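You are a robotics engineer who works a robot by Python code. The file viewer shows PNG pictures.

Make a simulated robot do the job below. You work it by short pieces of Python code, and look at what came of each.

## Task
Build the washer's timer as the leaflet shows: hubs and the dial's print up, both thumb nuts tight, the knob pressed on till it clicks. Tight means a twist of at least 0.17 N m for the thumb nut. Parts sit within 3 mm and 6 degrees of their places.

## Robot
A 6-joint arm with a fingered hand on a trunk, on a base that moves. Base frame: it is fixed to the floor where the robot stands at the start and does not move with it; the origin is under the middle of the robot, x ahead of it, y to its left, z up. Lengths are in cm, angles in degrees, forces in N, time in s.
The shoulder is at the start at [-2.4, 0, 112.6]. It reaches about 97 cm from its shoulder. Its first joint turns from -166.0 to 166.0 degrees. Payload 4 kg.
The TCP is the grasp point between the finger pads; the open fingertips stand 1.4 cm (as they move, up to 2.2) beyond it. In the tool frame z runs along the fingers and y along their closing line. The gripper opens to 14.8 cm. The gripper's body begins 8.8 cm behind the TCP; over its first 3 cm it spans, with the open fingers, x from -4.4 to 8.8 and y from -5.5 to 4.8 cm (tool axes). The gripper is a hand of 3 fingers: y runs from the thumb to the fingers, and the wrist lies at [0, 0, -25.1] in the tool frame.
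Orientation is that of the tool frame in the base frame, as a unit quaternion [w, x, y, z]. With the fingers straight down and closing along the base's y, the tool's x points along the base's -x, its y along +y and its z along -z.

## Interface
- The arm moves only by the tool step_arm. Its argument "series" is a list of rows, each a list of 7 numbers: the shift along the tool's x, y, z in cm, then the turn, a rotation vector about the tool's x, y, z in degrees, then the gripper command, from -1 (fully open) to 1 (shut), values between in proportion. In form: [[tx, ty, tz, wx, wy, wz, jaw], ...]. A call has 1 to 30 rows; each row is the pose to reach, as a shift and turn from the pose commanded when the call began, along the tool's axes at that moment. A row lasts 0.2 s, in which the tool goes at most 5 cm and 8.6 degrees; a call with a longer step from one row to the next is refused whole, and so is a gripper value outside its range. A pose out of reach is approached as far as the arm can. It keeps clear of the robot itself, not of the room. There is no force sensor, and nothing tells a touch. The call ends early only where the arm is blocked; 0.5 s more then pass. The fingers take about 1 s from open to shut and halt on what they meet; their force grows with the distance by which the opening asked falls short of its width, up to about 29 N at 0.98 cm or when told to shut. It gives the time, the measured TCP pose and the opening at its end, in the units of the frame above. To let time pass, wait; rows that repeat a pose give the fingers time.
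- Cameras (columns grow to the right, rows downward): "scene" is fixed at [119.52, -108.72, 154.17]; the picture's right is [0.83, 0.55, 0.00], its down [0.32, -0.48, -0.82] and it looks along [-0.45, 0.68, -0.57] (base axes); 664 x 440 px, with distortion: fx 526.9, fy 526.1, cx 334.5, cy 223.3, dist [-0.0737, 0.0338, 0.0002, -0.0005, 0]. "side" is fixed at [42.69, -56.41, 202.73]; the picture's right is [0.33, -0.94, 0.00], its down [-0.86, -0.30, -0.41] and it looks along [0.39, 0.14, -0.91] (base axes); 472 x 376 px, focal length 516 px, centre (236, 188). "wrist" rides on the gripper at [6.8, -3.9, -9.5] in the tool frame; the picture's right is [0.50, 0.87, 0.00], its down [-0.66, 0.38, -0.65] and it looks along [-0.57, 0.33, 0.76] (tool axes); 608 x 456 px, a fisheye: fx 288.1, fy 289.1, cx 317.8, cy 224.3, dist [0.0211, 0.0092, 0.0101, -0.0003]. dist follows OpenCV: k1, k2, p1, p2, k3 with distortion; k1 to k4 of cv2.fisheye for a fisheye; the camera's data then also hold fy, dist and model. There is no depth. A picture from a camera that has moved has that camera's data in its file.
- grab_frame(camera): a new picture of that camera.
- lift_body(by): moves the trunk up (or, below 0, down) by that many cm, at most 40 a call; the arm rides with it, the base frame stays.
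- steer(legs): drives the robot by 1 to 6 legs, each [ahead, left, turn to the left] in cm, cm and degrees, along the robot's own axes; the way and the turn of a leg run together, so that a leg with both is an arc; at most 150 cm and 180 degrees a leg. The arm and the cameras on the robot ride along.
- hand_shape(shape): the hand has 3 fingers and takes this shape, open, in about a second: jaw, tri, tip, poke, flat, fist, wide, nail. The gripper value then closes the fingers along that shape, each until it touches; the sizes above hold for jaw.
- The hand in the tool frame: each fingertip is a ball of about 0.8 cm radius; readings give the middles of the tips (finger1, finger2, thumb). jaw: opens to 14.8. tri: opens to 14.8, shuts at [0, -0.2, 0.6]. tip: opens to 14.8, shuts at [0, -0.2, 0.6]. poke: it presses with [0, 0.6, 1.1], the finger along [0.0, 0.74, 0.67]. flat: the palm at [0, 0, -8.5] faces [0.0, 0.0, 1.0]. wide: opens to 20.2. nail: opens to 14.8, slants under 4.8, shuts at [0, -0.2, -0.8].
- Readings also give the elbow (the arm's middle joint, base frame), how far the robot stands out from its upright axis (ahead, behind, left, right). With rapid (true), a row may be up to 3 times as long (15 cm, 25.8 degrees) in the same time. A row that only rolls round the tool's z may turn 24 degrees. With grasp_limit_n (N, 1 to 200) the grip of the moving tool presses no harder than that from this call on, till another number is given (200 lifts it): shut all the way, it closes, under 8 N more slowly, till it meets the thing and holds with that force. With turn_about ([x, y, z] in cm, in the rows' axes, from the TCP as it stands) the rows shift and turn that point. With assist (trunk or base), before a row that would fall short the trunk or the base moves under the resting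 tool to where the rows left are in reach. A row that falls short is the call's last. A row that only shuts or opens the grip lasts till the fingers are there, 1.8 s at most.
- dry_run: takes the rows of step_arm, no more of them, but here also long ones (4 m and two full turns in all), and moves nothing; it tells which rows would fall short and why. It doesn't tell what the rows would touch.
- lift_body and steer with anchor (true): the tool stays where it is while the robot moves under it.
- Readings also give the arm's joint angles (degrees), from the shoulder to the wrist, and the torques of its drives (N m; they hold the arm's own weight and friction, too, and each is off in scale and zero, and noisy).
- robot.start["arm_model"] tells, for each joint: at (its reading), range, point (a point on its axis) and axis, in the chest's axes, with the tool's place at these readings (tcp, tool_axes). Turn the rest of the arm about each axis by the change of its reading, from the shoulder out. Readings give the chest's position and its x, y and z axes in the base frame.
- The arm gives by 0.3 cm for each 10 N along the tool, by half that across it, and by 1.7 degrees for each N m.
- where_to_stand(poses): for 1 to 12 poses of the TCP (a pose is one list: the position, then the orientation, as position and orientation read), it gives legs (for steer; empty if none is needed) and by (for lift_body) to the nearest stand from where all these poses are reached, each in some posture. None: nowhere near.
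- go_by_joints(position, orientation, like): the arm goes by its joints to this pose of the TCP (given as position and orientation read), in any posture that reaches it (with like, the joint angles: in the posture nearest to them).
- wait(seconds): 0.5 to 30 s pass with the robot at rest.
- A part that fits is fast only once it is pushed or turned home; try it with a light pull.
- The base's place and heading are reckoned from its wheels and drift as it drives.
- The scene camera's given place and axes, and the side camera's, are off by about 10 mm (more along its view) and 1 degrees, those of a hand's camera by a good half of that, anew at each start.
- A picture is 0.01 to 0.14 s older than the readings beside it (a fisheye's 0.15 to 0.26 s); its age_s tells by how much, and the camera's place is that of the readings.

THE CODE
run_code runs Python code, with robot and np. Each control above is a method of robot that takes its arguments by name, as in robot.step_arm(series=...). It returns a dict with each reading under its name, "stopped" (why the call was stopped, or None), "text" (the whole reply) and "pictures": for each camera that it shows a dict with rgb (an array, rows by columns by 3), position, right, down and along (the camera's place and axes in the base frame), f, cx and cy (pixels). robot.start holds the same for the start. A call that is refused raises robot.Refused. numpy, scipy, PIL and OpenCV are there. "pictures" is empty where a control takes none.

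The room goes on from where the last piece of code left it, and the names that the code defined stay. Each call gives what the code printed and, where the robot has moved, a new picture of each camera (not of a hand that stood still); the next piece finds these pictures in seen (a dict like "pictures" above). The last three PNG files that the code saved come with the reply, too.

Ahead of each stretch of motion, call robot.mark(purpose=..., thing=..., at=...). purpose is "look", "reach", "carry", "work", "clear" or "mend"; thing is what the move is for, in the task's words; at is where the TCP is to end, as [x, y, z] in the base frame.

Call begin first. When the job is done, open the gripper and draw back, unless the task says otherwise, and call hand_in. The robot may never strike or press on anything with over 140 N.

Request:
begin()

```text
The code runs in /workdir/runs/start0.
time_s: 0.0
position: [10.58, -41.13, 114.11]
orientation: [0.0, 0.0, 1.0, 0.0]
gripper_width: 14.79
shape: jaw
fingertips: [[7.15, 4.08, 0.58], [-7.12, 4.08, 0.52], [0.03, -8.27, 0.55]]
joint angles: [77.2, 7.4, 0.0, 103.4, 8.0, 67.8, -170.1]
joint torques: [2.46, -11.68, 0.77, -7.07, -0.22, -0.01, 0.14]
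elbow: [4.09, -8.27, 148.42]
trunk travel left (down, up): [-27.5, 4.1]
robot x, y, heading: [-0.08, 0.04, 0.1]
stands out: [26.0, 27.8, 36.2, 50.3]
chest position: [-5.41, 0.08, 112.9]
chest axes: [[0.9913, 0.0, -0.1318], [0.0, 1.0, 0.0], [0.1318, 0.0, 0.9913]]
at 0 s; pictures: scene, wrist, side
```

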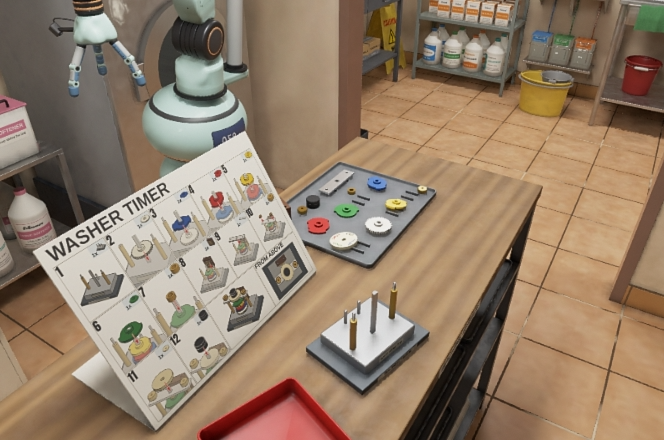

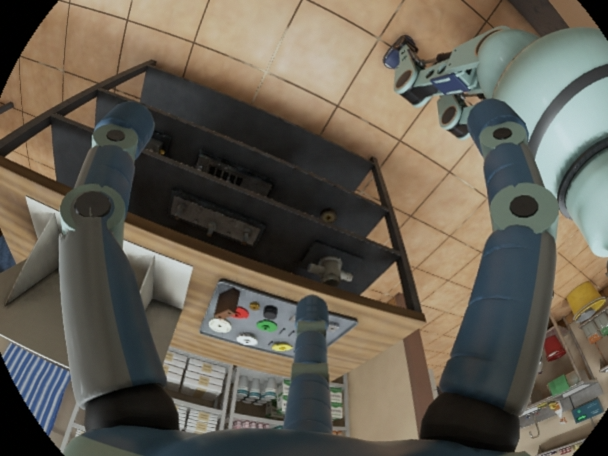

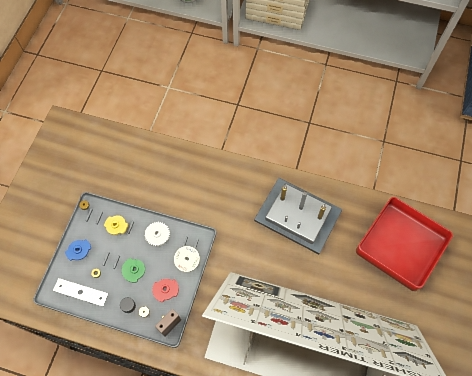

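```python
import cv2, json
from PIL import Image
print(robot.start.keys())
for k,v in robot.start.items():
    if k!='pictures': print(k, v)
for c,p in robot.start['pictures'].items():
    print(c, {k:v for k,v in p.items() if k!='rgb'}, p['rgb'].shape)
def crop(img,x0,y0,x1,y1,s,name):
    im=Image.fromarray(img[y0:y1,x0:x1]).resize((int((x1-x0)*s),int((y1-y0)*s)),Image.LANCZOS); im.save(name)
P=robot.start['pictures']
crop(P['scene']['rgb'],20,120,330,440,4,'a.png')
crop(P['side']['rgb'],25,180,225,356,6,'b.png')
crop(P['scene']['rgb'],270,150,450,400,5,'c.png')
```

```text
dict_keys(['stopped', 'text', 'time_s', 'position', 'orientation', 'gripper_width', 'shape', 'fingertips', 'joint angles', 'joint torques', 'elbow', 'trunk travel left (down, up)', 'robot x, y, heading', 'stands out', 'chest position', 'chest axes', 'pictures', 'arm_model'])
stopped None
text time_s: 0.0
position: [10.58, -41.13, 114.11]
orientation: [0.0, 0.0, 1.0, 0.0]
gripper_width: 14.79
shape: jaw
fingertips: [[7.15, 4.08, 0.58], [-7.12, 4.08, 0.52], [0.03, -8.27, 0.55]]
joint angles: [77.2, 7.4, 0.0, 103.4, 8.0, 67.8, -170.1]
joint torques: [2.46, -11.68, 0.77, -7.07, -0.22, -0.01, 0.14]
elbow: [4.09, -8.27, 148.42]
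trunk travel left (down, up): [-27.5, 4.1]
robot x, y, heading: [-0.08, 0.04, 0.1]
stands out: [26.0, 27.8, 36.2, 50.3]
chest position: [-5.41, 0.08, 112.9]
chest axes: [[0.9913, 0.0, -0.1318], [0.0, 1.0, 0.0], [0.1318, 0.0, 0.9913]]
time_s 0.0
position [10.58, -41.13, 114.11]
orientation [0.0, 0.0, 1.0, 0.0]
gripper_width 14.79
shape jaw
fingertips [[7.15, 4.08, 0.58], [-7.12, 4.08, 0.52], [0.03, -8.27, 0.55]]
joint angles [77.2, 7.4, 0.0, 103.4, 8.0, 67.8, -170.1]
joint torques [2.46, -11.68, 0.77, -7.07, -0.22, -0.01, 0.14]
elbow [4.09, -8.27, 148.42]
trunk travel left (down, up) [-27.5, 4.1]
robot x, y, heading [-0.08, 0.04, 0.1]
stands out [26.0, 27.8, 36.2, 50.3]
chest position [-5.41, 0.08, 112.9]
chest axes [[0.9913, 0.0, -0.1318], [0.0, 1.0, 0.0], [0.1318, 0.0, 0.9913]]
arm_model {'at': [77.23, 7.37, 0.0, 103.38, 7.97, 67.75, -170.13], 'range': [[-164.0, 164.0], [-84.0, 118.0], [0.0, 0.0], [2.0, 147.0], [-164.0, 164.0], [-115.0, 115.0], [-172.0, 172.0]], 'point': [[3.0, 0.0, -16.75], [3.0, 0.0, 0.0], [3.32, -1.41, 11.14], [4.9, -8.36, 36.64], [7.48, -19.76, 36.28], [12.34, -41.2, 27.95], [13.26, -41.2, 21.01]], 'axis': [[0.0, 0.0, -1.0], [0.9753, 0.2211, 0.0], [0.0, 0.0, 0.0], [0.9753, 0.2211, 0.0], [0.2067, -0.912, -0.3544], [0.9767, 0.171, 0.1297], [0.1317, -0.0002, -0.9913]], 'slides': [False, False, False, False, False, False, False], 'tcp': [15.64, -41.2, 3.1], 'tool_axes': [[-0.9913, 0.0004, -0.1317], [0.0004, 1.0, -0.0001], [0.1317, -0.0002, -0.9913]]}
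scene {'position': array([ 119.52, -108.72,  154.17]), 'right': array([0.8331, 0.5531, 0.    ]), 'down': array([ 0.3154, -0.4751, -0.8214]), 'along': array([-0.4543,  0.6844, -0.5703]), 'f': 526.9, 'cx': 334.5, 'cy': 223.3, 'fy': 526.1, 'dist': array([-0.0737,  0.0338,  0.0002, -0.0005,  0.    ]), 'model': 'radial', 'age_s': 0.036} (440, 664, 3)
wrist {'position': array([  3.81, -45.07, 123.48]), 'right': array([-0.5   ,  0.866 , -0.0013]), 'down': array([0.6557, 0.3796, 0.6526]), 'along': array([ 0.5657,  0.3254, -0.7577]), 'f': 288.1, 'cx': 317.8, 'cy': 224.3, 'fy': 289.1, 'dist': array([ 0.0211,  0.0092,  0.0101, -0.0003]), 'model': 'fisheye', 'age_s': 0.215} (456, 608, 3)
side {'position': array([ 42.69, -56.41, 202.73]), 'right': array([ 0.3285, -0.9445,  0.    ]), 'down': array([-0.8602, -0.2992, -0.4129]), 'along': array([ 0.39  ,  0.1356, -0.9108]), 'f': 516.5, 'cx': 236.0, 'cy': 188.0, 'age_s': 0.047} (376, 472, 3)
at 0 s; pictures: a.png, b.png, c.png
```

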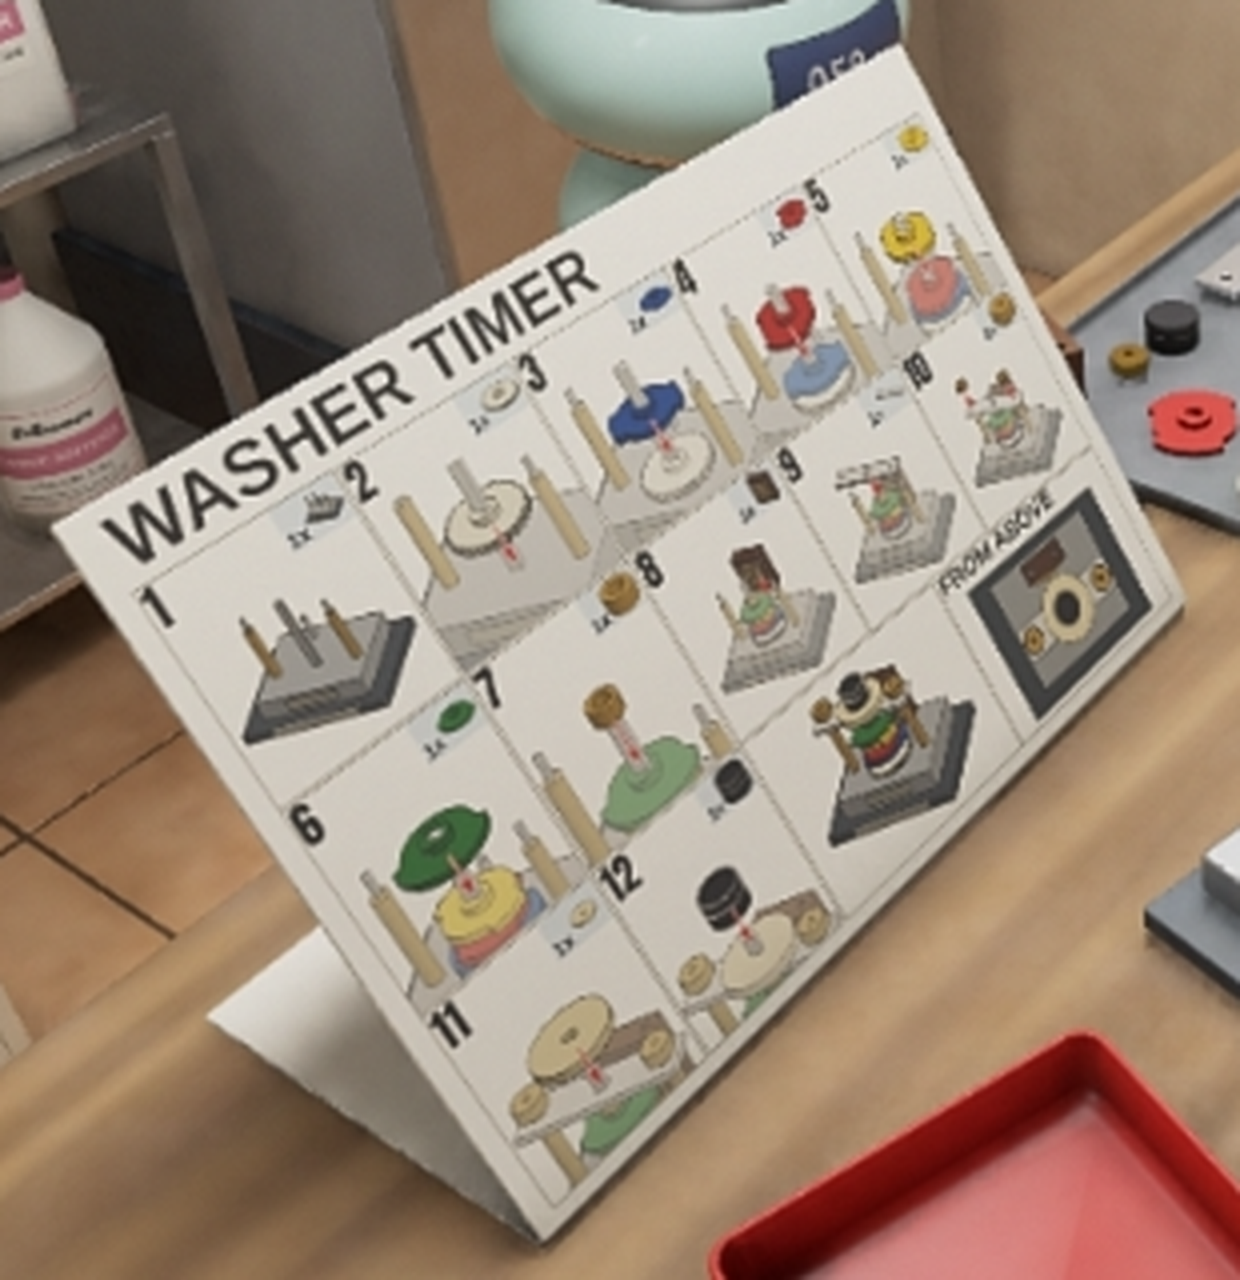

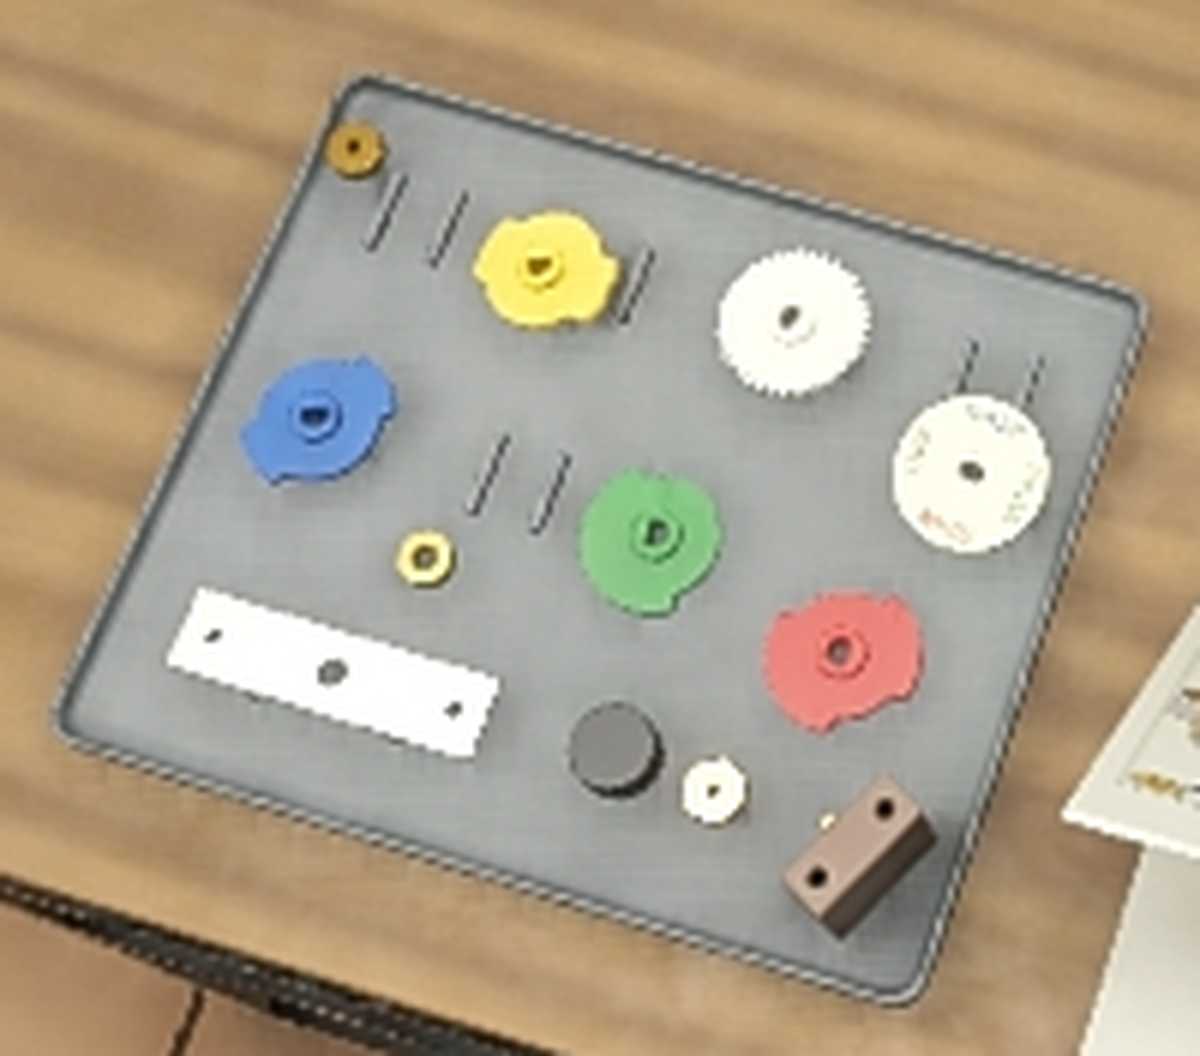

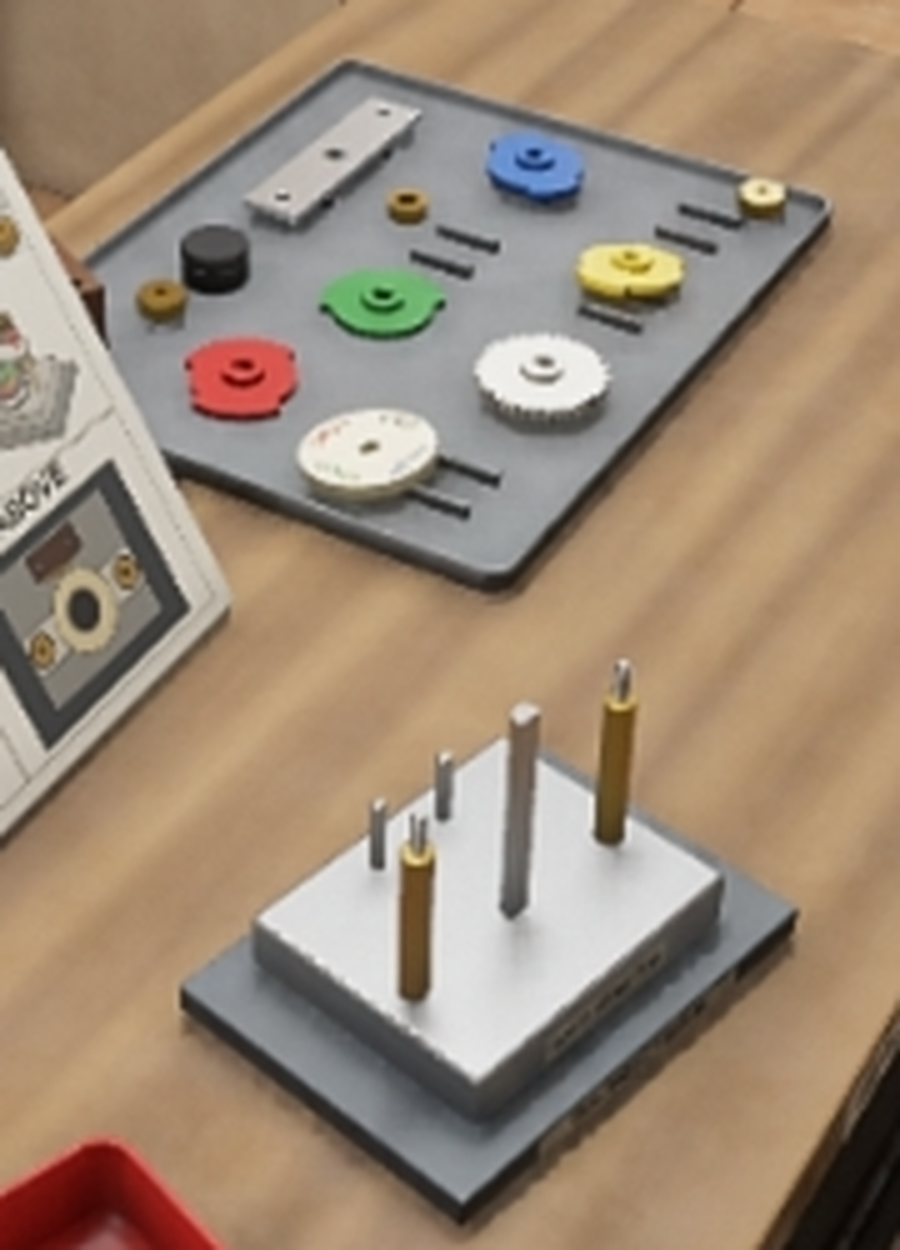

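```python
from scipy.spatial.transform import Rotation as R
def camR(p): return np.array([p['right'],p['down'],p['along']])  # rows
def Kof(p): return np.array([[p['f'],0,p['cx']],[0,p.get('fy',p['f']),p['cy']],[0,0,1.]])
def ray(p,uv):
    uv=np.array(uv,float).reshape(-1,1,2)
    m=p.get('model')
    if m=='fisheye': n=cv2.fisheye.undistortPoints(uv,Kof(p),np.array(p['dist'],float))
    elif m=='radial': n=cv2.undistortPoints(uv,Kof(p),np.array(p['dist'],float))
    else: n=cv2.undistortPoints(uv,Kof(p),None)
    n=n.reshape(-1,2); d=np.c_[n,np.ones(len(n))]@camR(p)
    d/=np.linalg.norm(d,axis=1,keepdims=True)
    return d if len(d)>1 else d[0]
def proj(p,X):
    X=np.array(X,float).reshape(-1,3); c=(X-p['position'])@camR(p).T
    m=p.get('model')
    if m=='fisheye':
        r=np.hypot(c[:,0],c[:,1]); th=np.arctan2(r,c[:,2]); k=p['dist']
        td=th*(1+k[0]*th**2+k[1]*th**4+k[2]*th**6+k[3]*th**8)
        s=td/np.maximum(r,1e-9)
        uv=np.c_[p['f']*c[:,0]*s+p['cx'],p['fy']*c[:,1]*s+p['cy']]
    else:
        uv=cv2.projectPoints(c,np.zeros(3),np.zeros(3),Kof(p),np.array(p['dist'],float) if m=='radial' else None)[0].reshape(-1,2)
    return uv if len(uv)>1 else uv[0]
def onz(p,uv,z):
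    d=ray(p,uv); d2=np.atleast_2d(d); t=(z-p['position'][2])/d2[:,2]
    r=p['position']+d2*t[:,None]
    return r if len(r)>1 else r[0]
def tri(obs):
    A=np.zeros((3,3));b=np.zeros(3)
    for p,uv in obs:
        d=ray(p,uv);M=np.eye(3)-np.outer(d,d);A+=M;b+=M@p['position']
    X=np.linalg.solve(A,b)
    return X,[np.round(proj(p,X)-np.array(uv),1).tolist() for p,uv in obs]
S=P['scene'];D=P['side']
def sb(x,y): return (25+(x+.5)/6-.5,180+(y+.5)/6-.5)
def sc(x,y): return (270+(x+.5)/5-.5,150+(y+.5)/5-.5)
pts={'blue':((535,154),(315,414)),'yellow':((632,257),(540,264)),'green':((383,294),(657,533)),'red':((243,365),(840,651)),'white':((541,362),(790,317)),'dial':((370,446),(971,470)),'spacer':((408,198),(425,557)),'nut1':((762,189),(353,147)),'nut2':((162,292),(713,791)),'knob':((215,243),(612,748)),'br_c':((335,154),(331,672)),'br1':((384,112),(213,636)),'br2':((282,196),(454,709))}
for k,(a,b) in pts.items():
    X,e=tri([(S,sc(*a)),(D,sb(*b))]); print(k,X.round(2),e)
crop(D['rgb'],245,165,355,265,10,'b.png')
crop(P['wrist']['rgb'],180,250,380,380,6,'a.png')
```

```text
blue [65.48 -9.45 88.63] [[-2.0, 0.9], [-0.9, -2.3]]
yellow [ 73.92 -15.05  88.54] [[-2.0, 0.9], [-0.8, -2.0]]
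green [ 65.59 -23.61  88.13] [[-2.3, 0.9], [-1.0, -2.3]]
red [ 63.64 -31.93  88.25] [[-2.3, 0.9], [-1.0, -2.2]]
white [ 74.95 -25.32  88.95] [[-1.9, 0.8], [-0.7, -1.8]]
dial [ 71.68 -34.07  88.44] [[-2.2, 0.9], [-0.9, -2.0]]
spacer [ 61.9  -15.62  87.99] [[-2.3, 1.0], [-1.0, -2.5]]
nut1 [76.11 -5.78 88.31] [[-2.0, 1.0], [-0.7, -2.2]]
nut2 [ 57.34 -29.5   88.47] [[-2.6, 0.9], [-1.2, -2.6]]
knob [ 57.49 -25.54  89.07] [[-2.5, 0.9], [-1.2, -2.6]]
br_c [ 56.75 -14.26  88.14] [[-2.3, 0.9], [-1.0, -2.6]]
br1 [56.55 -9.48 88.22] [[-2.4, 1.0], [-1.1, -2.7]]
br2 [ 56.97 -19.23  88.29] [[-2.3, 0.9], [-1.1, -2.5]]
at 0 s; pictures: b.png, a.png
```

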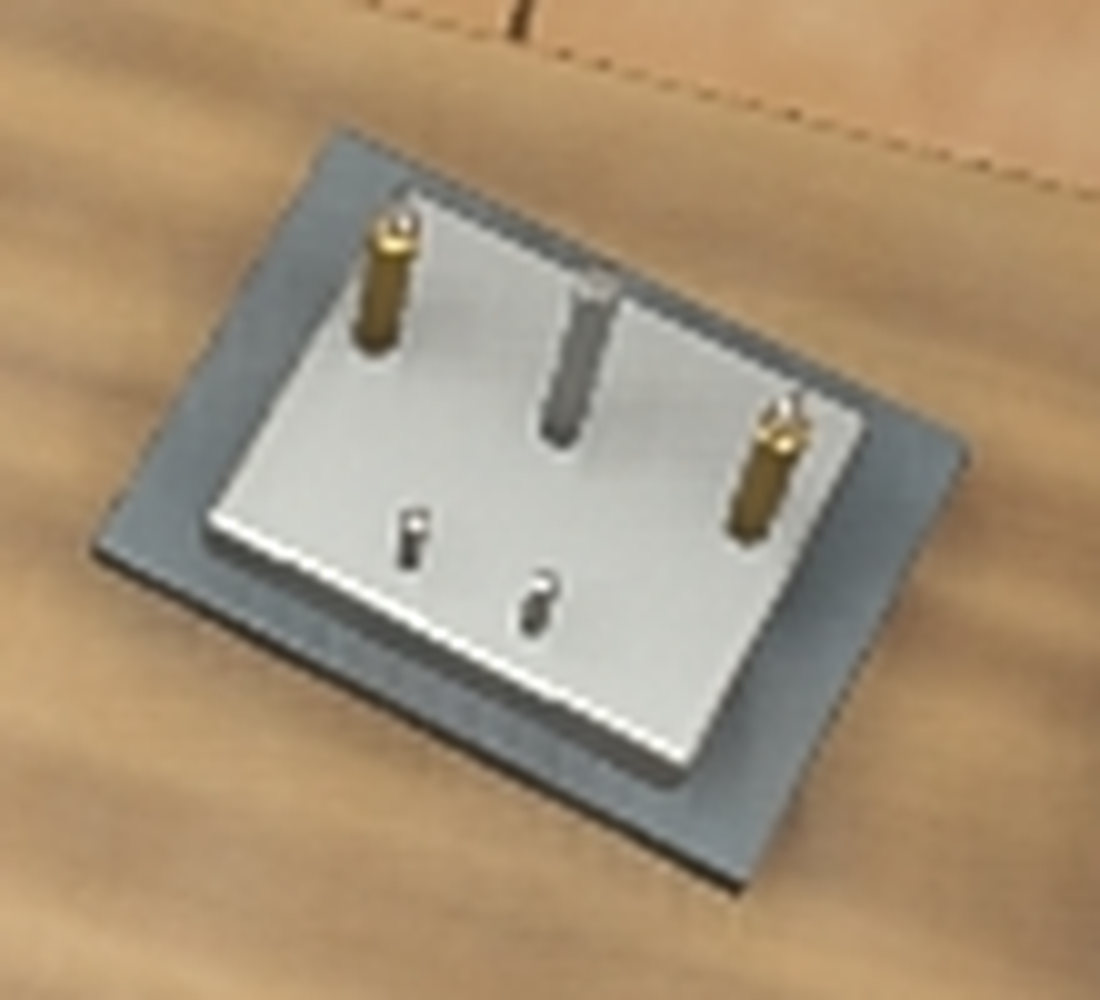

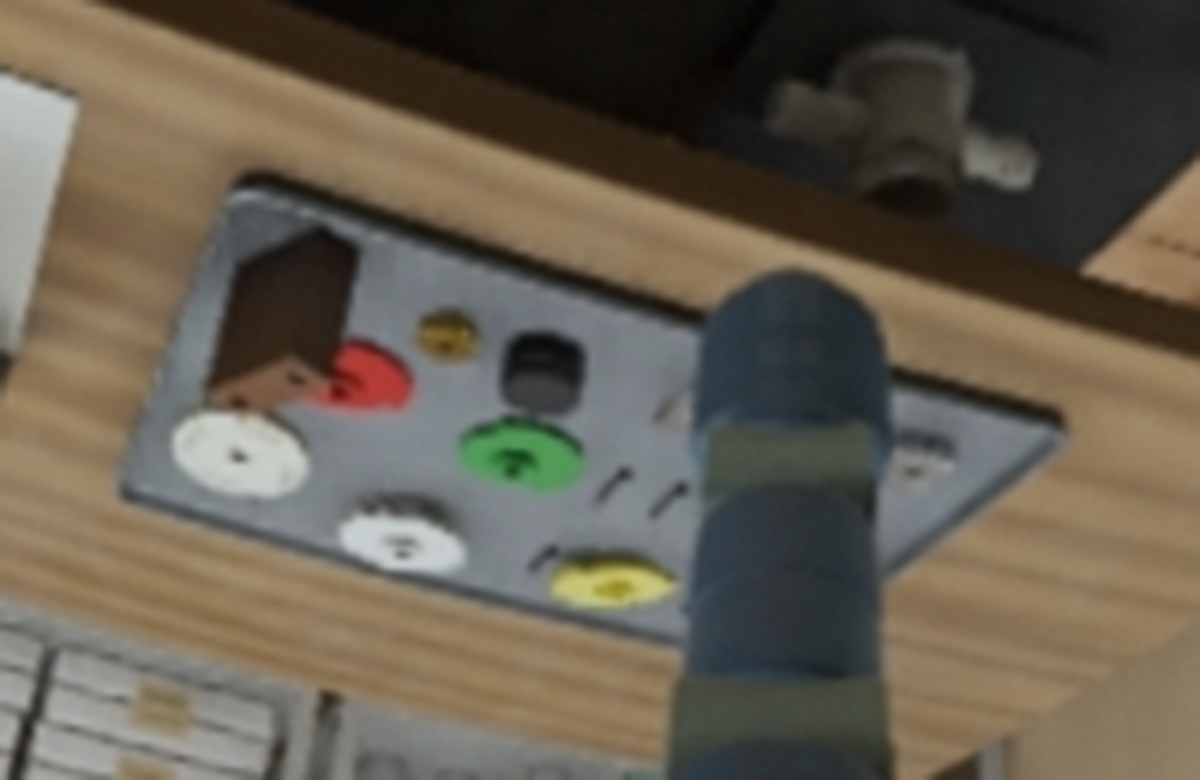

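```python
def sb2(x,y): return (245+(x+.5)/10-.5,165+(y+.5)/10-.5)
pts={'shaft_top':((525,711),(597,281)),'shaft_bot':((513,912),(560,435)),'pL_top':((623,664),(403,213)),'pL_sh':((620,703),(394,243)),'pL_bot':((610,838),(376,338)),
'pR_top':((419,818),(789,405)),'pR_sh':((418,853),(781,438)),'pR_bot':((415,993),(748,530)),'pin1':((445,755),(415,520)),'pin1b':((443,818),(409,560)),'pin2':((378,803),(543,585)),'pin2b':((377,866),(534,625)),
'c1':((253,920),(690,763)),'c2':((478,1078),(862,412)),'c3':((722,877),(410,193)),'c4':((505,738),(208,517)),
'f1':((181,987),(743,885)),'f2':((463,1200),(971,450)),'f3':((796,910),(338,126))}
W0={}
for k,(a,b) in pts.items():
    X,e=tri([(S,sc(*a)),(D,sb2(*b))]); print(k,X.round(2),e); W0[k]=X
print('leaflet', tri([(S,(244.5,131)),(D,(202,316))]), tri([(S,(315.5,271.5)),(D,(230,272))]))
print('table corner', tri([(S,(543,185)),(D,(52,105))]))
print(onz(S,[(155,430),(72,374),(338,139),(400,439),(0,410),(543,185)],86.5))
print(onz(D,[(0,318),(150,366),(471,217),(0,205)],86.5))
print(onz(S,[(33,251)],108))
```

```text
shaft_top [ 91.07 -55.27  99.36] [[-2.0, 0.8], [-0.6, -1.3]]
shaft_bot [ 91.09 -55.42  90.65] [[-2.2, 0.8], [-0.7, -1.5]]
pL_top [ 91.91 -50.63  98.22] [[-2.7, 1.1], [-0.8, -1.9]]
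pL_sh [ 91.91 -50.58  96.51] [[-2.6, 1.0], [-0.8, -1.9]]
pL_bot [ 92.08 -50.63  90.57] [[-2.1, 0.8], [-0.7, -1.5]]
pR_top [ 90.17 -60.02  98.19] [[-2.3, 0.9], [-0.8, -1.5]]
pR_sh [ 90.09 -60.05  96.67] [[-2.8, 1.0], [-1.0, -1.8]]
pR_bot [ 90.24 -60.18  90.66] [[-2.5, 0.9], [-0.9, -1.6]]
pin1 [ 86.83 -52.9   93.44] [[-2.3, 0.9], [-0.8, -1.6]]
pin1b [ 86.92 -52.99  90.66] [[-2.1, 0.8], [-0.7, -1.5]]
pin2 [ 86.23 -56.09  93.5 ] [[-2.3, 0.8], [-0.8, -1.6]]
pin2b [ 86.3  -56.17  90.72] [[-2.1, 0.8], [-0.8, -1.5]]
c1 [ 84.26 -60.45  90.73] [[-2.2, 0.8], [-0.9, -1.5]]
c2 [ 93.81 -62.01  90.82] [[-1.7, 0.6], [-0.6, -1.1]]
c3 [ 96.02 -50.25  90.57] [[-2.5, 1.0], [-0.7, -1.7]]
c4 [ 86.53 -48.22  90.44] [[-2.2, 0.9], [-0.8, -1.6]]
f1 [ 82.69 -62.46  88.41] [[-2.4, 0.8], [-1.0, -1.6]]
f2 [ 94.85 -64.73  88.56] [[-2.6, 1.0], [-0.9, -1.6]]
f3 [ 98.1  -48.04  88.34] [[-1.6, 0.6], [-0.4, -1.1]]
leaflet (array([ 56.82003361, -44.99896799, 113.44722992]), [[-3.5, 1.1], [-1.9, -3.5]]) (array([ 72.05292166, -44.57395103,  87.12473946]), [[-1.6, 0.6], [-0.7, -1.4]])
table corner (array([100.02209806,  15.85118263,  86.18682896]), [[-2.2, 1.2], [-0.5, -2.2]])
[[ 73.06666935 -85.92438762  86.5       ]
 [ 53.91711136 -86.66433513  86.5       ]
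 [ 42.44048622   9.25971159  86.5       ]
 [103.30520195 -67.37446222  86.5       ]
 [ 50.82185916 -97.15183468  86.5       ]
 [100.41800384  16.18506658  86.5       ]]
[[ 4.53696282e+01 -7.11879027e-02  8.65000000e+01]
 [ 4.69783719e+01 -3.54671440e+01  8.65000000e+01]
 [ 1.03813268e+02 -9.51042137e+01  8.65000000e+01]
 [ 6.92945278e+01  1.36650432e+01  8.65000000e+01]]
[ 50.08293497 -83.48715429 108.        ]
at 0 s; pictures: none, as the robot has not moved
```

```python
def Rdown(yaw):  # tool pointing down; yaw rotates about base z from the start orientation
    return R.from_euler('z',yaw,degrees=True)*R.from_quat([0,1,0,0])
def q(Rr): x,y,z,w=Rr.as_quat(); return [float(w),float(x),float(y),float(z)]
def Rq(o): return R.from_quat([o[1],o[2],o[3],o[0]])
def pose(p,yaw): return [float(v) for v in p]+q(Rdown(yaw))
for name,ps in {'base':[pose([91,-55,92],0),pose([91,-55,105],0)],
                'tray':[pose([57,-10,88],0),pose([76,-6,88],0),pose([72,-34,88],0),pose([55,-35,90],0)],
                'both':[pose([91,-55,92],0),pose([91,-55,105],0),pose([57,-14,88],0),pose([76,-6,88],0),pose([72,-34,88],0),pose([55,-35,90],0)]}.items():
    r=robot.where_to_stand(poses=ps); print(name,r['text'])
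print('floor pts side',onz(D,[(230,42),(425,87),(468,118),(0,72),(35,25),(120,15)],0).round(0))
print('floor pts scene',onz(S,[(612,300),(663,315),(545,115),(590,125),(480,420),(365,135),(397,80),(440,78),(512,90)],0).round(0))
Image.fromarray(S['rgb']).resize((1328,880),Image.LANCZOS).save('a.png')
Image.fromarray(D['rgb']).resize((1180,940),Image.LANCZOS).save('b.png')
Image.fromarray(P['wrist']['rgb']).resize((1216,912),Image.LANCZOS).save('c.png')
```

```text
base legs: None
by: None
tray legs: [[15.0, -15.0, 0.0]]
by: 0.0
both legs: None
by: None
floor pts side [[ 203.    3.   -0.]
 [ 208.  -93.    0.]
 [ 198. -115.    0.]
 [ 150.  101.   -0.]
 [ 181.   99.    0.]
 [ 201.   61.    0.]]
floor pts scene [[129.  94.   0.]
 [149.  96.  -0.]
 [ 49. 281.   0.]
 [ 81. 282.   0.]
 [102.   7.   0.]
 [-44. 175.   0.]
 [-78. 285.   0.]
 [-49. 310.   0.]
 [ 12. 318.   0.]]
at 0 s; pictures: scene, wrist, side, a.png, b.png, c.png
```

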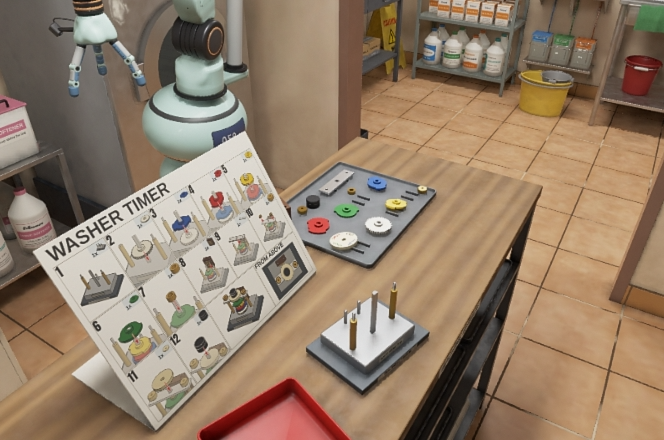

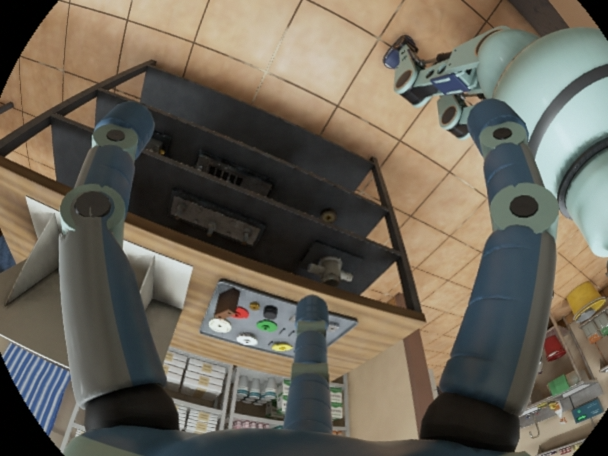

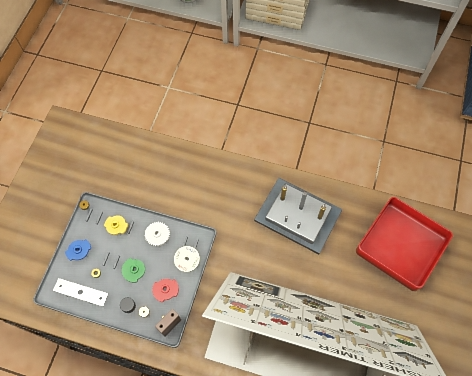

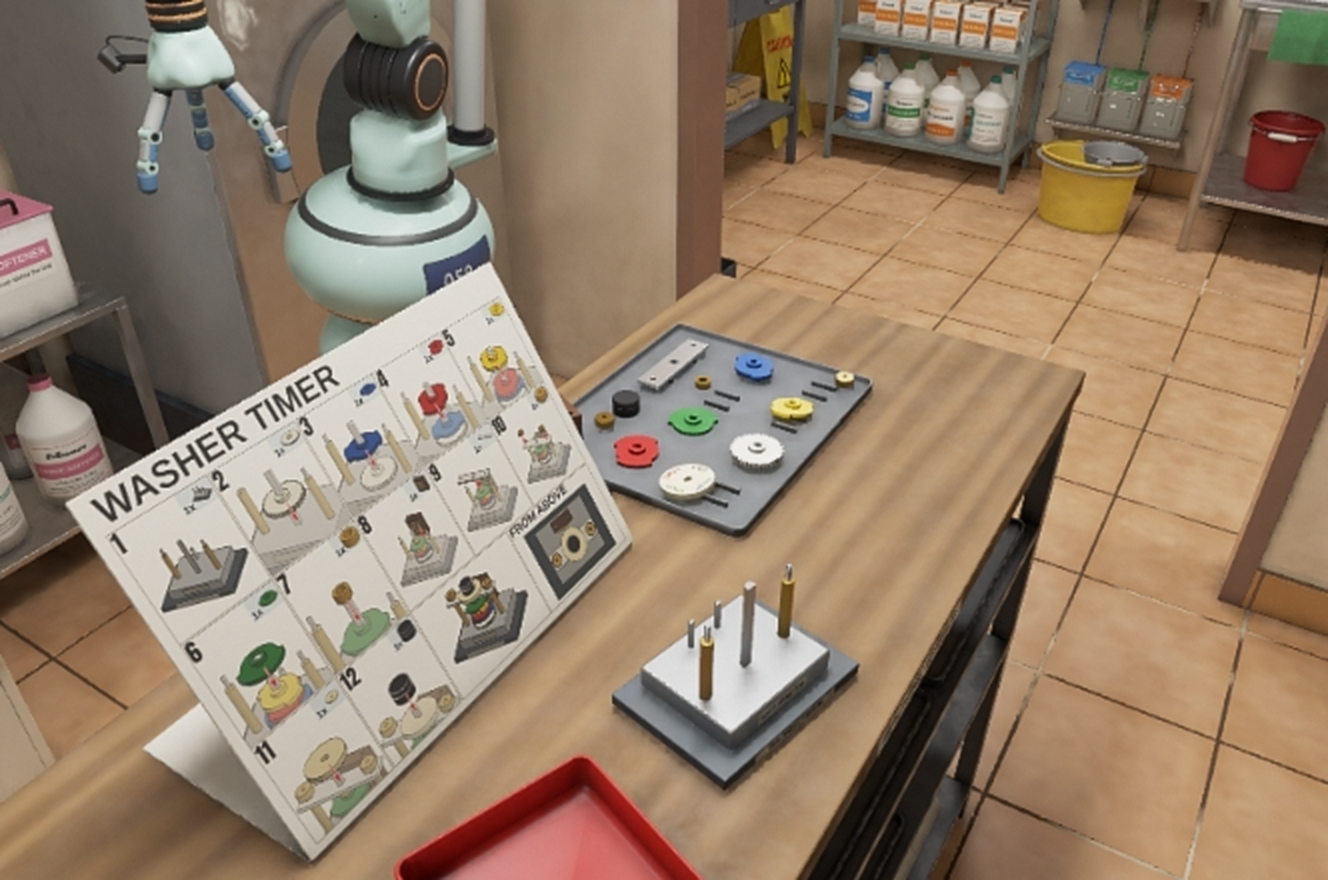

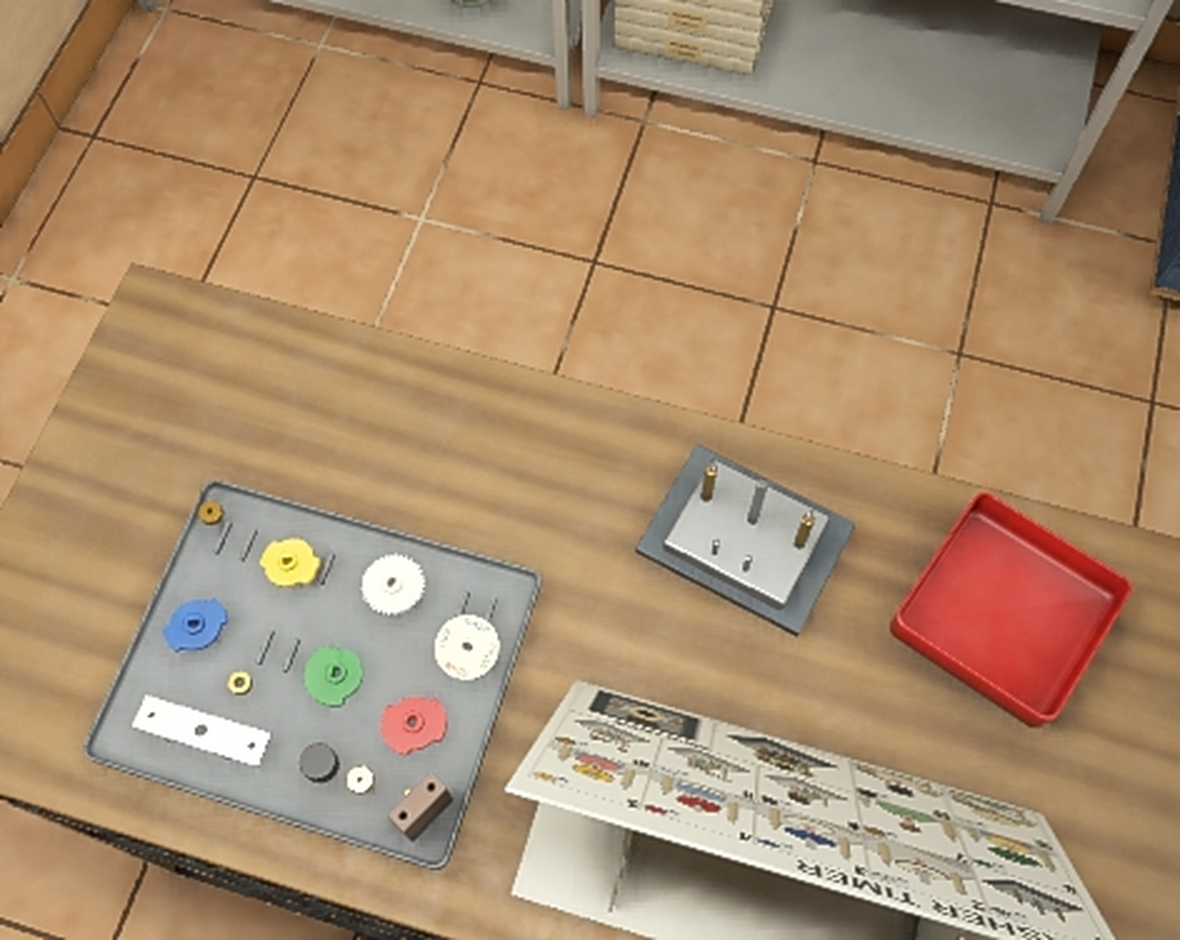

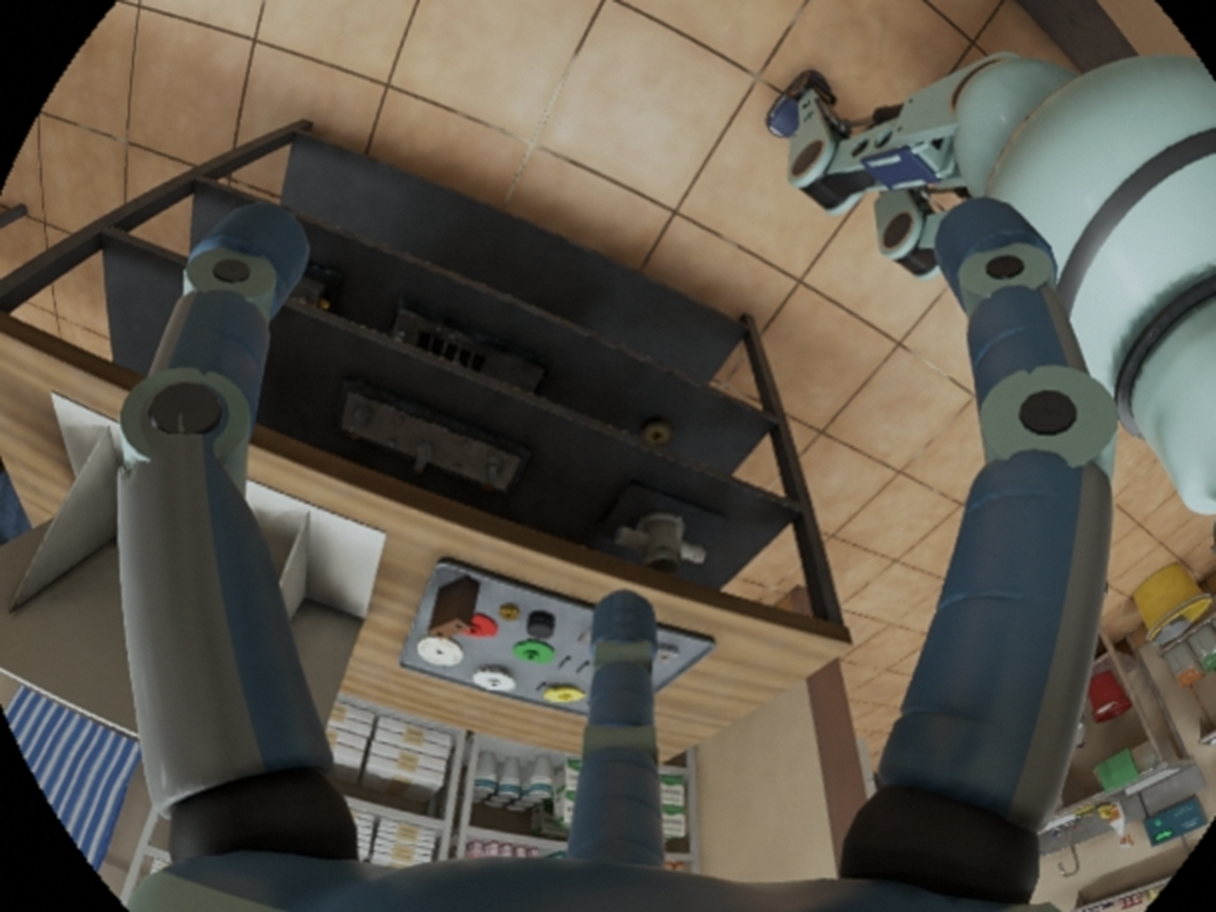

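```python
cur=robot.start
def rows_abs(cur_p,cur_R,poses,jaw):
    out=[]
    for i,(p,Rr) in enumerate(poses):
        t=cur_R.inv().apply(np.array(p,float)-cur_p); w=(cur_R.inv()*Rr).as_rotvec(degrees=True)
        out.append([*map(float,t),*map(float,w),float(jaw[i] if hasattr(jaw,'__len__') else jaw)])
    return out
p0=np.array(cur['position']);R0=Rq(cur['orientation'])
for x in [66,70,74,78,82,86]:
    r=robot.dry_run(series=rows_abs(p0,R0,[([40,-20,110],Rdown(0)),([x,0,88],Rdown(0))],-1)); print(x,r['text'],'\n')
for ps in [[pose([92,0,88],0)],[pose([88,0,88],0)],[pose([84,0,88],0)],[pose([96,0,88],0)]]:
    print(ps,robot.where_to_stand(poses=ps)['text'])
Wc=P['wrist']
print('wheel',onz(Wc,[(400,50),(385,60),(410,40)],8),onz(Wc,[(155,62),(373,158)],0))
for uv in [(360,100),(340,100)]:
    d=ray(S,uv); t=(94-S['position'][1])/d[1]; print(S['position']+t*d)
print(onz(Wc,[(424,320),(0,158)],86.5))
```

```text
66 every row is in reach
fingertips at the last pose, as now bent (base frame): [[58.8, 4.0, 87.3], [73.0, 4.0, 87.3], [65.9, -8.3, 87.3]] 

70 would fall short: row 2 (row 2: the arm is stretched; short by 0.4 cm and 0.0 degrees; another posture of the arm reaches the last pose; with assist the robot looks for a place from which the rows are in reach)
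fingertips at the last pose, as now bent (base frame): [[62.8, 4.0, 87.3], [77.0, 4.0, 87.3], [69.9, -8.3, 87.3]] 

74 would fall short: row 2 (row 2: the arm is stretched; short by 5.8 cm and 0.0 degrees; no clear posture reaches the last pose from here; it does with the base 10.0 cm ahead and 0.0 to the left; it does with the tool turned by [0.0, -30.0, 0.0] degrees about the base axes; with assist the robot looks for a place from which the rows are in reach)
fingertips at the last pose, as now bent (base frame): [[66.8, 4.0, 87.3], [81.0, 4.0, 87.3], [73.9, -8.3, 87.3]] 

78 would fall short: row 2 (row 2: the arm is stretched; short by 10.7 cm and 0.0 degrees; no clear posture reaches the last pose from here; it does with the base 20.0 cm ahead and 0.0 to the left; with assist the robot looks for a place from which the rows are in reach)
fingertips at the last pose, as now bent (base frame): [[70.8, 4.0, 87.3], [85.0, 4.0, 87.3], [77.9, -8.3, 87.3]] 

82 would fall short: row 2 (row 2: the arm is stretched; short by 15.5 cm and 0.0 degrees; no clear posture reaches the last pose from here; it does with the base 20.0 cm ahead and 0.0 to the left; with assist the robot looks for a place from which the rows are in reach)
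fingertips at the last pose, as now bent (base frame): [[74.8, 4.0, 87.3], [89.0, 4.0, 87.3], [81.9, -8.3, 87.3]] 

86 would fall short: row 2 (row 2: the arm is stretched; short by 20.4 cm and 0.0 degrees; no clear posture reaches the last pose from here; it does with the base 30.0 cm ahead and 0.0 to the left; with assist the robot looks for a place from which the rows are in reach)
fingertips at the last pose, as now bent (base frame): [[78.8, 4.0, 87.3], [93.0, 4.0, 87.3], [85.9, -8.3, 87.3]] 

[[92.0, 0.0, 88.0, 0.0, 0.0, 1.0, 0.0]] legs: [[60.0, 45.0, 0.0]]
by: 0.0
[[88.0, 0.0, 88.0, 0.0, 0.0, 1.0, 0.0]] legs: [[60.0, 45.0, 0.0]]
by: 0.0
[[84.0, 0.0, 88.0, 0.0, 0.0, 1.0, 0.0]] legs: [[52.5, 45.0, 0.0]]
by: 0.0
[[96.0, 0.0, 88.0, 0.0, 0.0, 1.0, 0.0]] legs: [[67.5, 45.0, 0.0]]
by: 0.0
wheel [[ -1.82907466 -12.13707203   8.        ]
 [  4.87199249 -14.71456573   8.        ]
 [ -7.41001912 -11.22681609   8.        ]] [[ 5.05121505e+01 -1.01081765e+02 -1.42108547e-14]
 [ 4.61182986e+01  9.97791696e+00  0.00000000e+00]]
[-0.67011736 94.         61.33436572]
[-11.85782401  94.          58.88117917]
[[ 46.22024792  11.88476375  86.5       ]
 [ 48.93135217 -95.85932247  86.5       ]]
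at 0 s; pictures: scene, wrist, side
```

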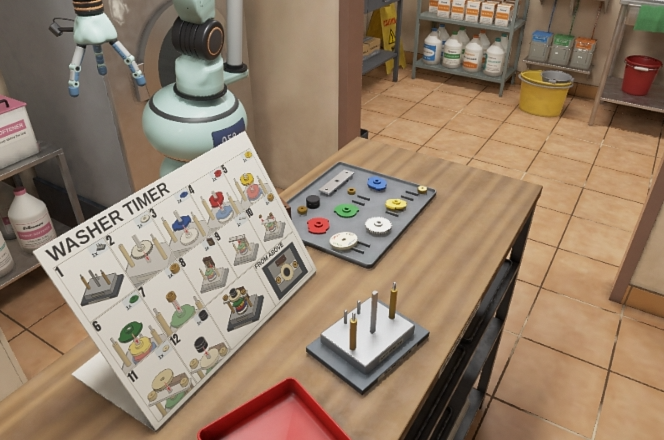

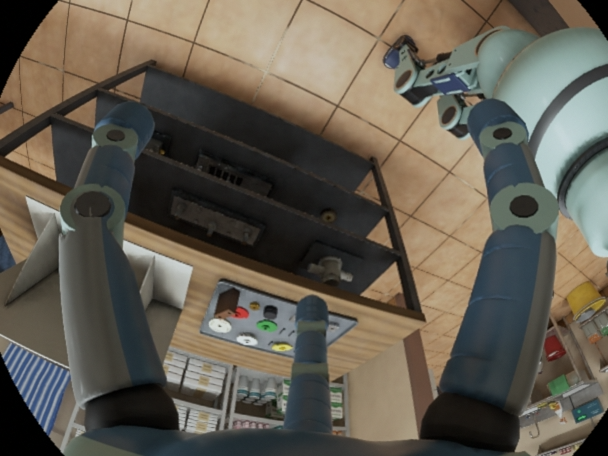

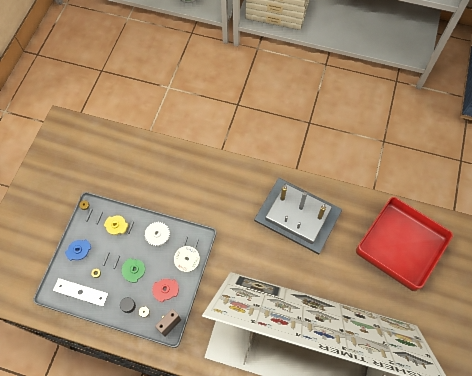

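```python
# body silhouette: tangent rays in scene and wrist pictures
def dist_xy(p,uv,c):
    d=ray(p,uv); o=p['position']; t=np.dot(np.array(c)-o[:2],d[:2])/np.dot(d[:2],d[:2]); X=o+t*d; return X.round(1)
for uv in [(142,122),(247,122),(162,165),(232,30),(243,30),(248,72)]:
    print(uv,dist_xy(S,uv,(-8,0)))
crop(Wc['rgb'],360,0,608,280,4,'c.png')
# ellipsoid fit from both silhouettes
from scipy.optimize import least_squares
sil=[(S,[(142,122),(144,110),(150,99),(146,138),(154,150),(166,157),(247,122),(244,108),(238,97)]),(Wc,[(494,97),(499,78),(510,60),(526,45),(548,33),(575,28),(600,29)])]
def res(x):
    out=[]
    for p,l in sil:
        for uv in l:
            d=ray(p,uv); s=np.array([x[3],x[3],x[4]]); o=(p['position']-x[:3])/s; dd=d/s; dd/=np.linalg.norm(dd)
            out.append((np.linalg.norm(o-np.dot(o,dd)*dd)-1)*x[3])
    return out
r=least_squares(res,[-8,0,85,17,12]); print(r.x,np.round(r.fun,1))
```

```text
(142, 122) [-17.4 -13.5  86. ]
(247, 122) [ 4.3 11.8 81.7]
(162, 165) [-15.7 -10.6  69.5]
(232, 30) [  2.8  10.6 112.2]
(243, 30) [  5.5  12.7 112.1]
(248, 72) [ 5.8 12.9 98.9]
[-9.6223242   1.28417984 82.28167755 17.47662914 12.78831886] [-0.5 -0.2  0.1 -0.7 -0.3 -0.5 -0.1 -0.2  0.2 -0.1  0.4  0.5  0.4  0.3
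  0.2  0.5]
at 0 s; pictures: c.png
```

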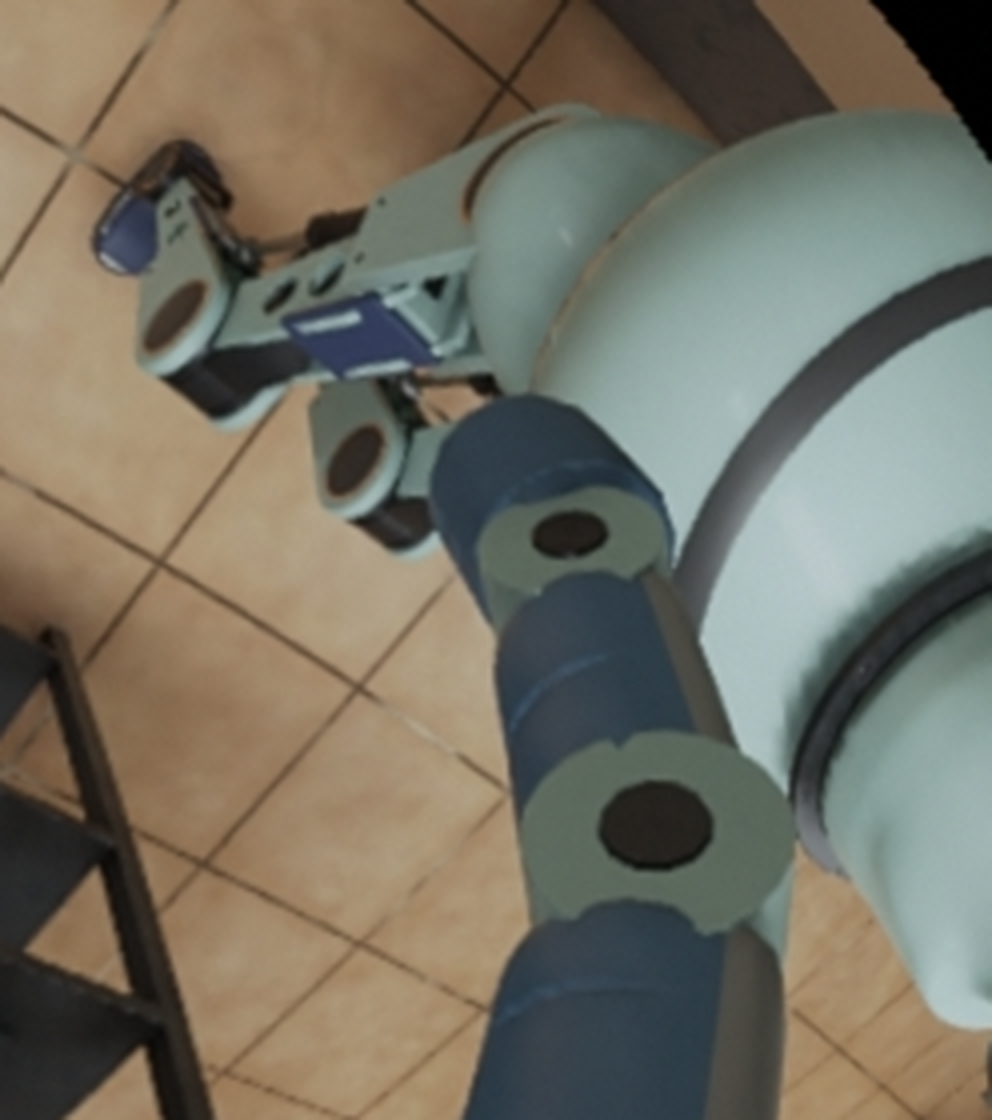

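```python
robot.mark(purpose="reach",thing="the timer's parts, from the far side of the table",at=[96,4,114])
r=robot.steer(legs=[[20,47,0],[85,0,0],[50,0,-88]])
print(r['text'])
```

```text
time_s: 12.3
position: [94.41, 2.39, 113.93]
orientation: [0.0, 0.695, 0.719, 0.0]
gripper_width: 14.79
shape: jaw
fingertips: [[7.15, 4.08, 0.58], [-7.12, 4.08, 0.52], [0.03, -8.27, 0.55]]
joint angles: [77.2, 7.4, 0.0, 103.4, 8.0, 67.8, -170.2]
joint torques: [2.33, -11.77, 0.86, -7.07, -0.28, -0.03, 0.2]
elbow: [126.55, 9.84, 148.86]
trunk travel left (down, up): [-27.5, 4.1]
robot x, y, heading: [135.39, 14.2, -87.8]
stands out: [26.0, 27.7, 36.2, 50.3]
chest position: [134.93, 19.65, 113.0]
chest axes: [[0.0348, -0.9906, -0.1324], [0.9994, 0.0351, 0.0], [0.0046, -0.1323, 0.9912]]
cut short: leg 3
at 12 s; pictures: scene, wrist, side
```

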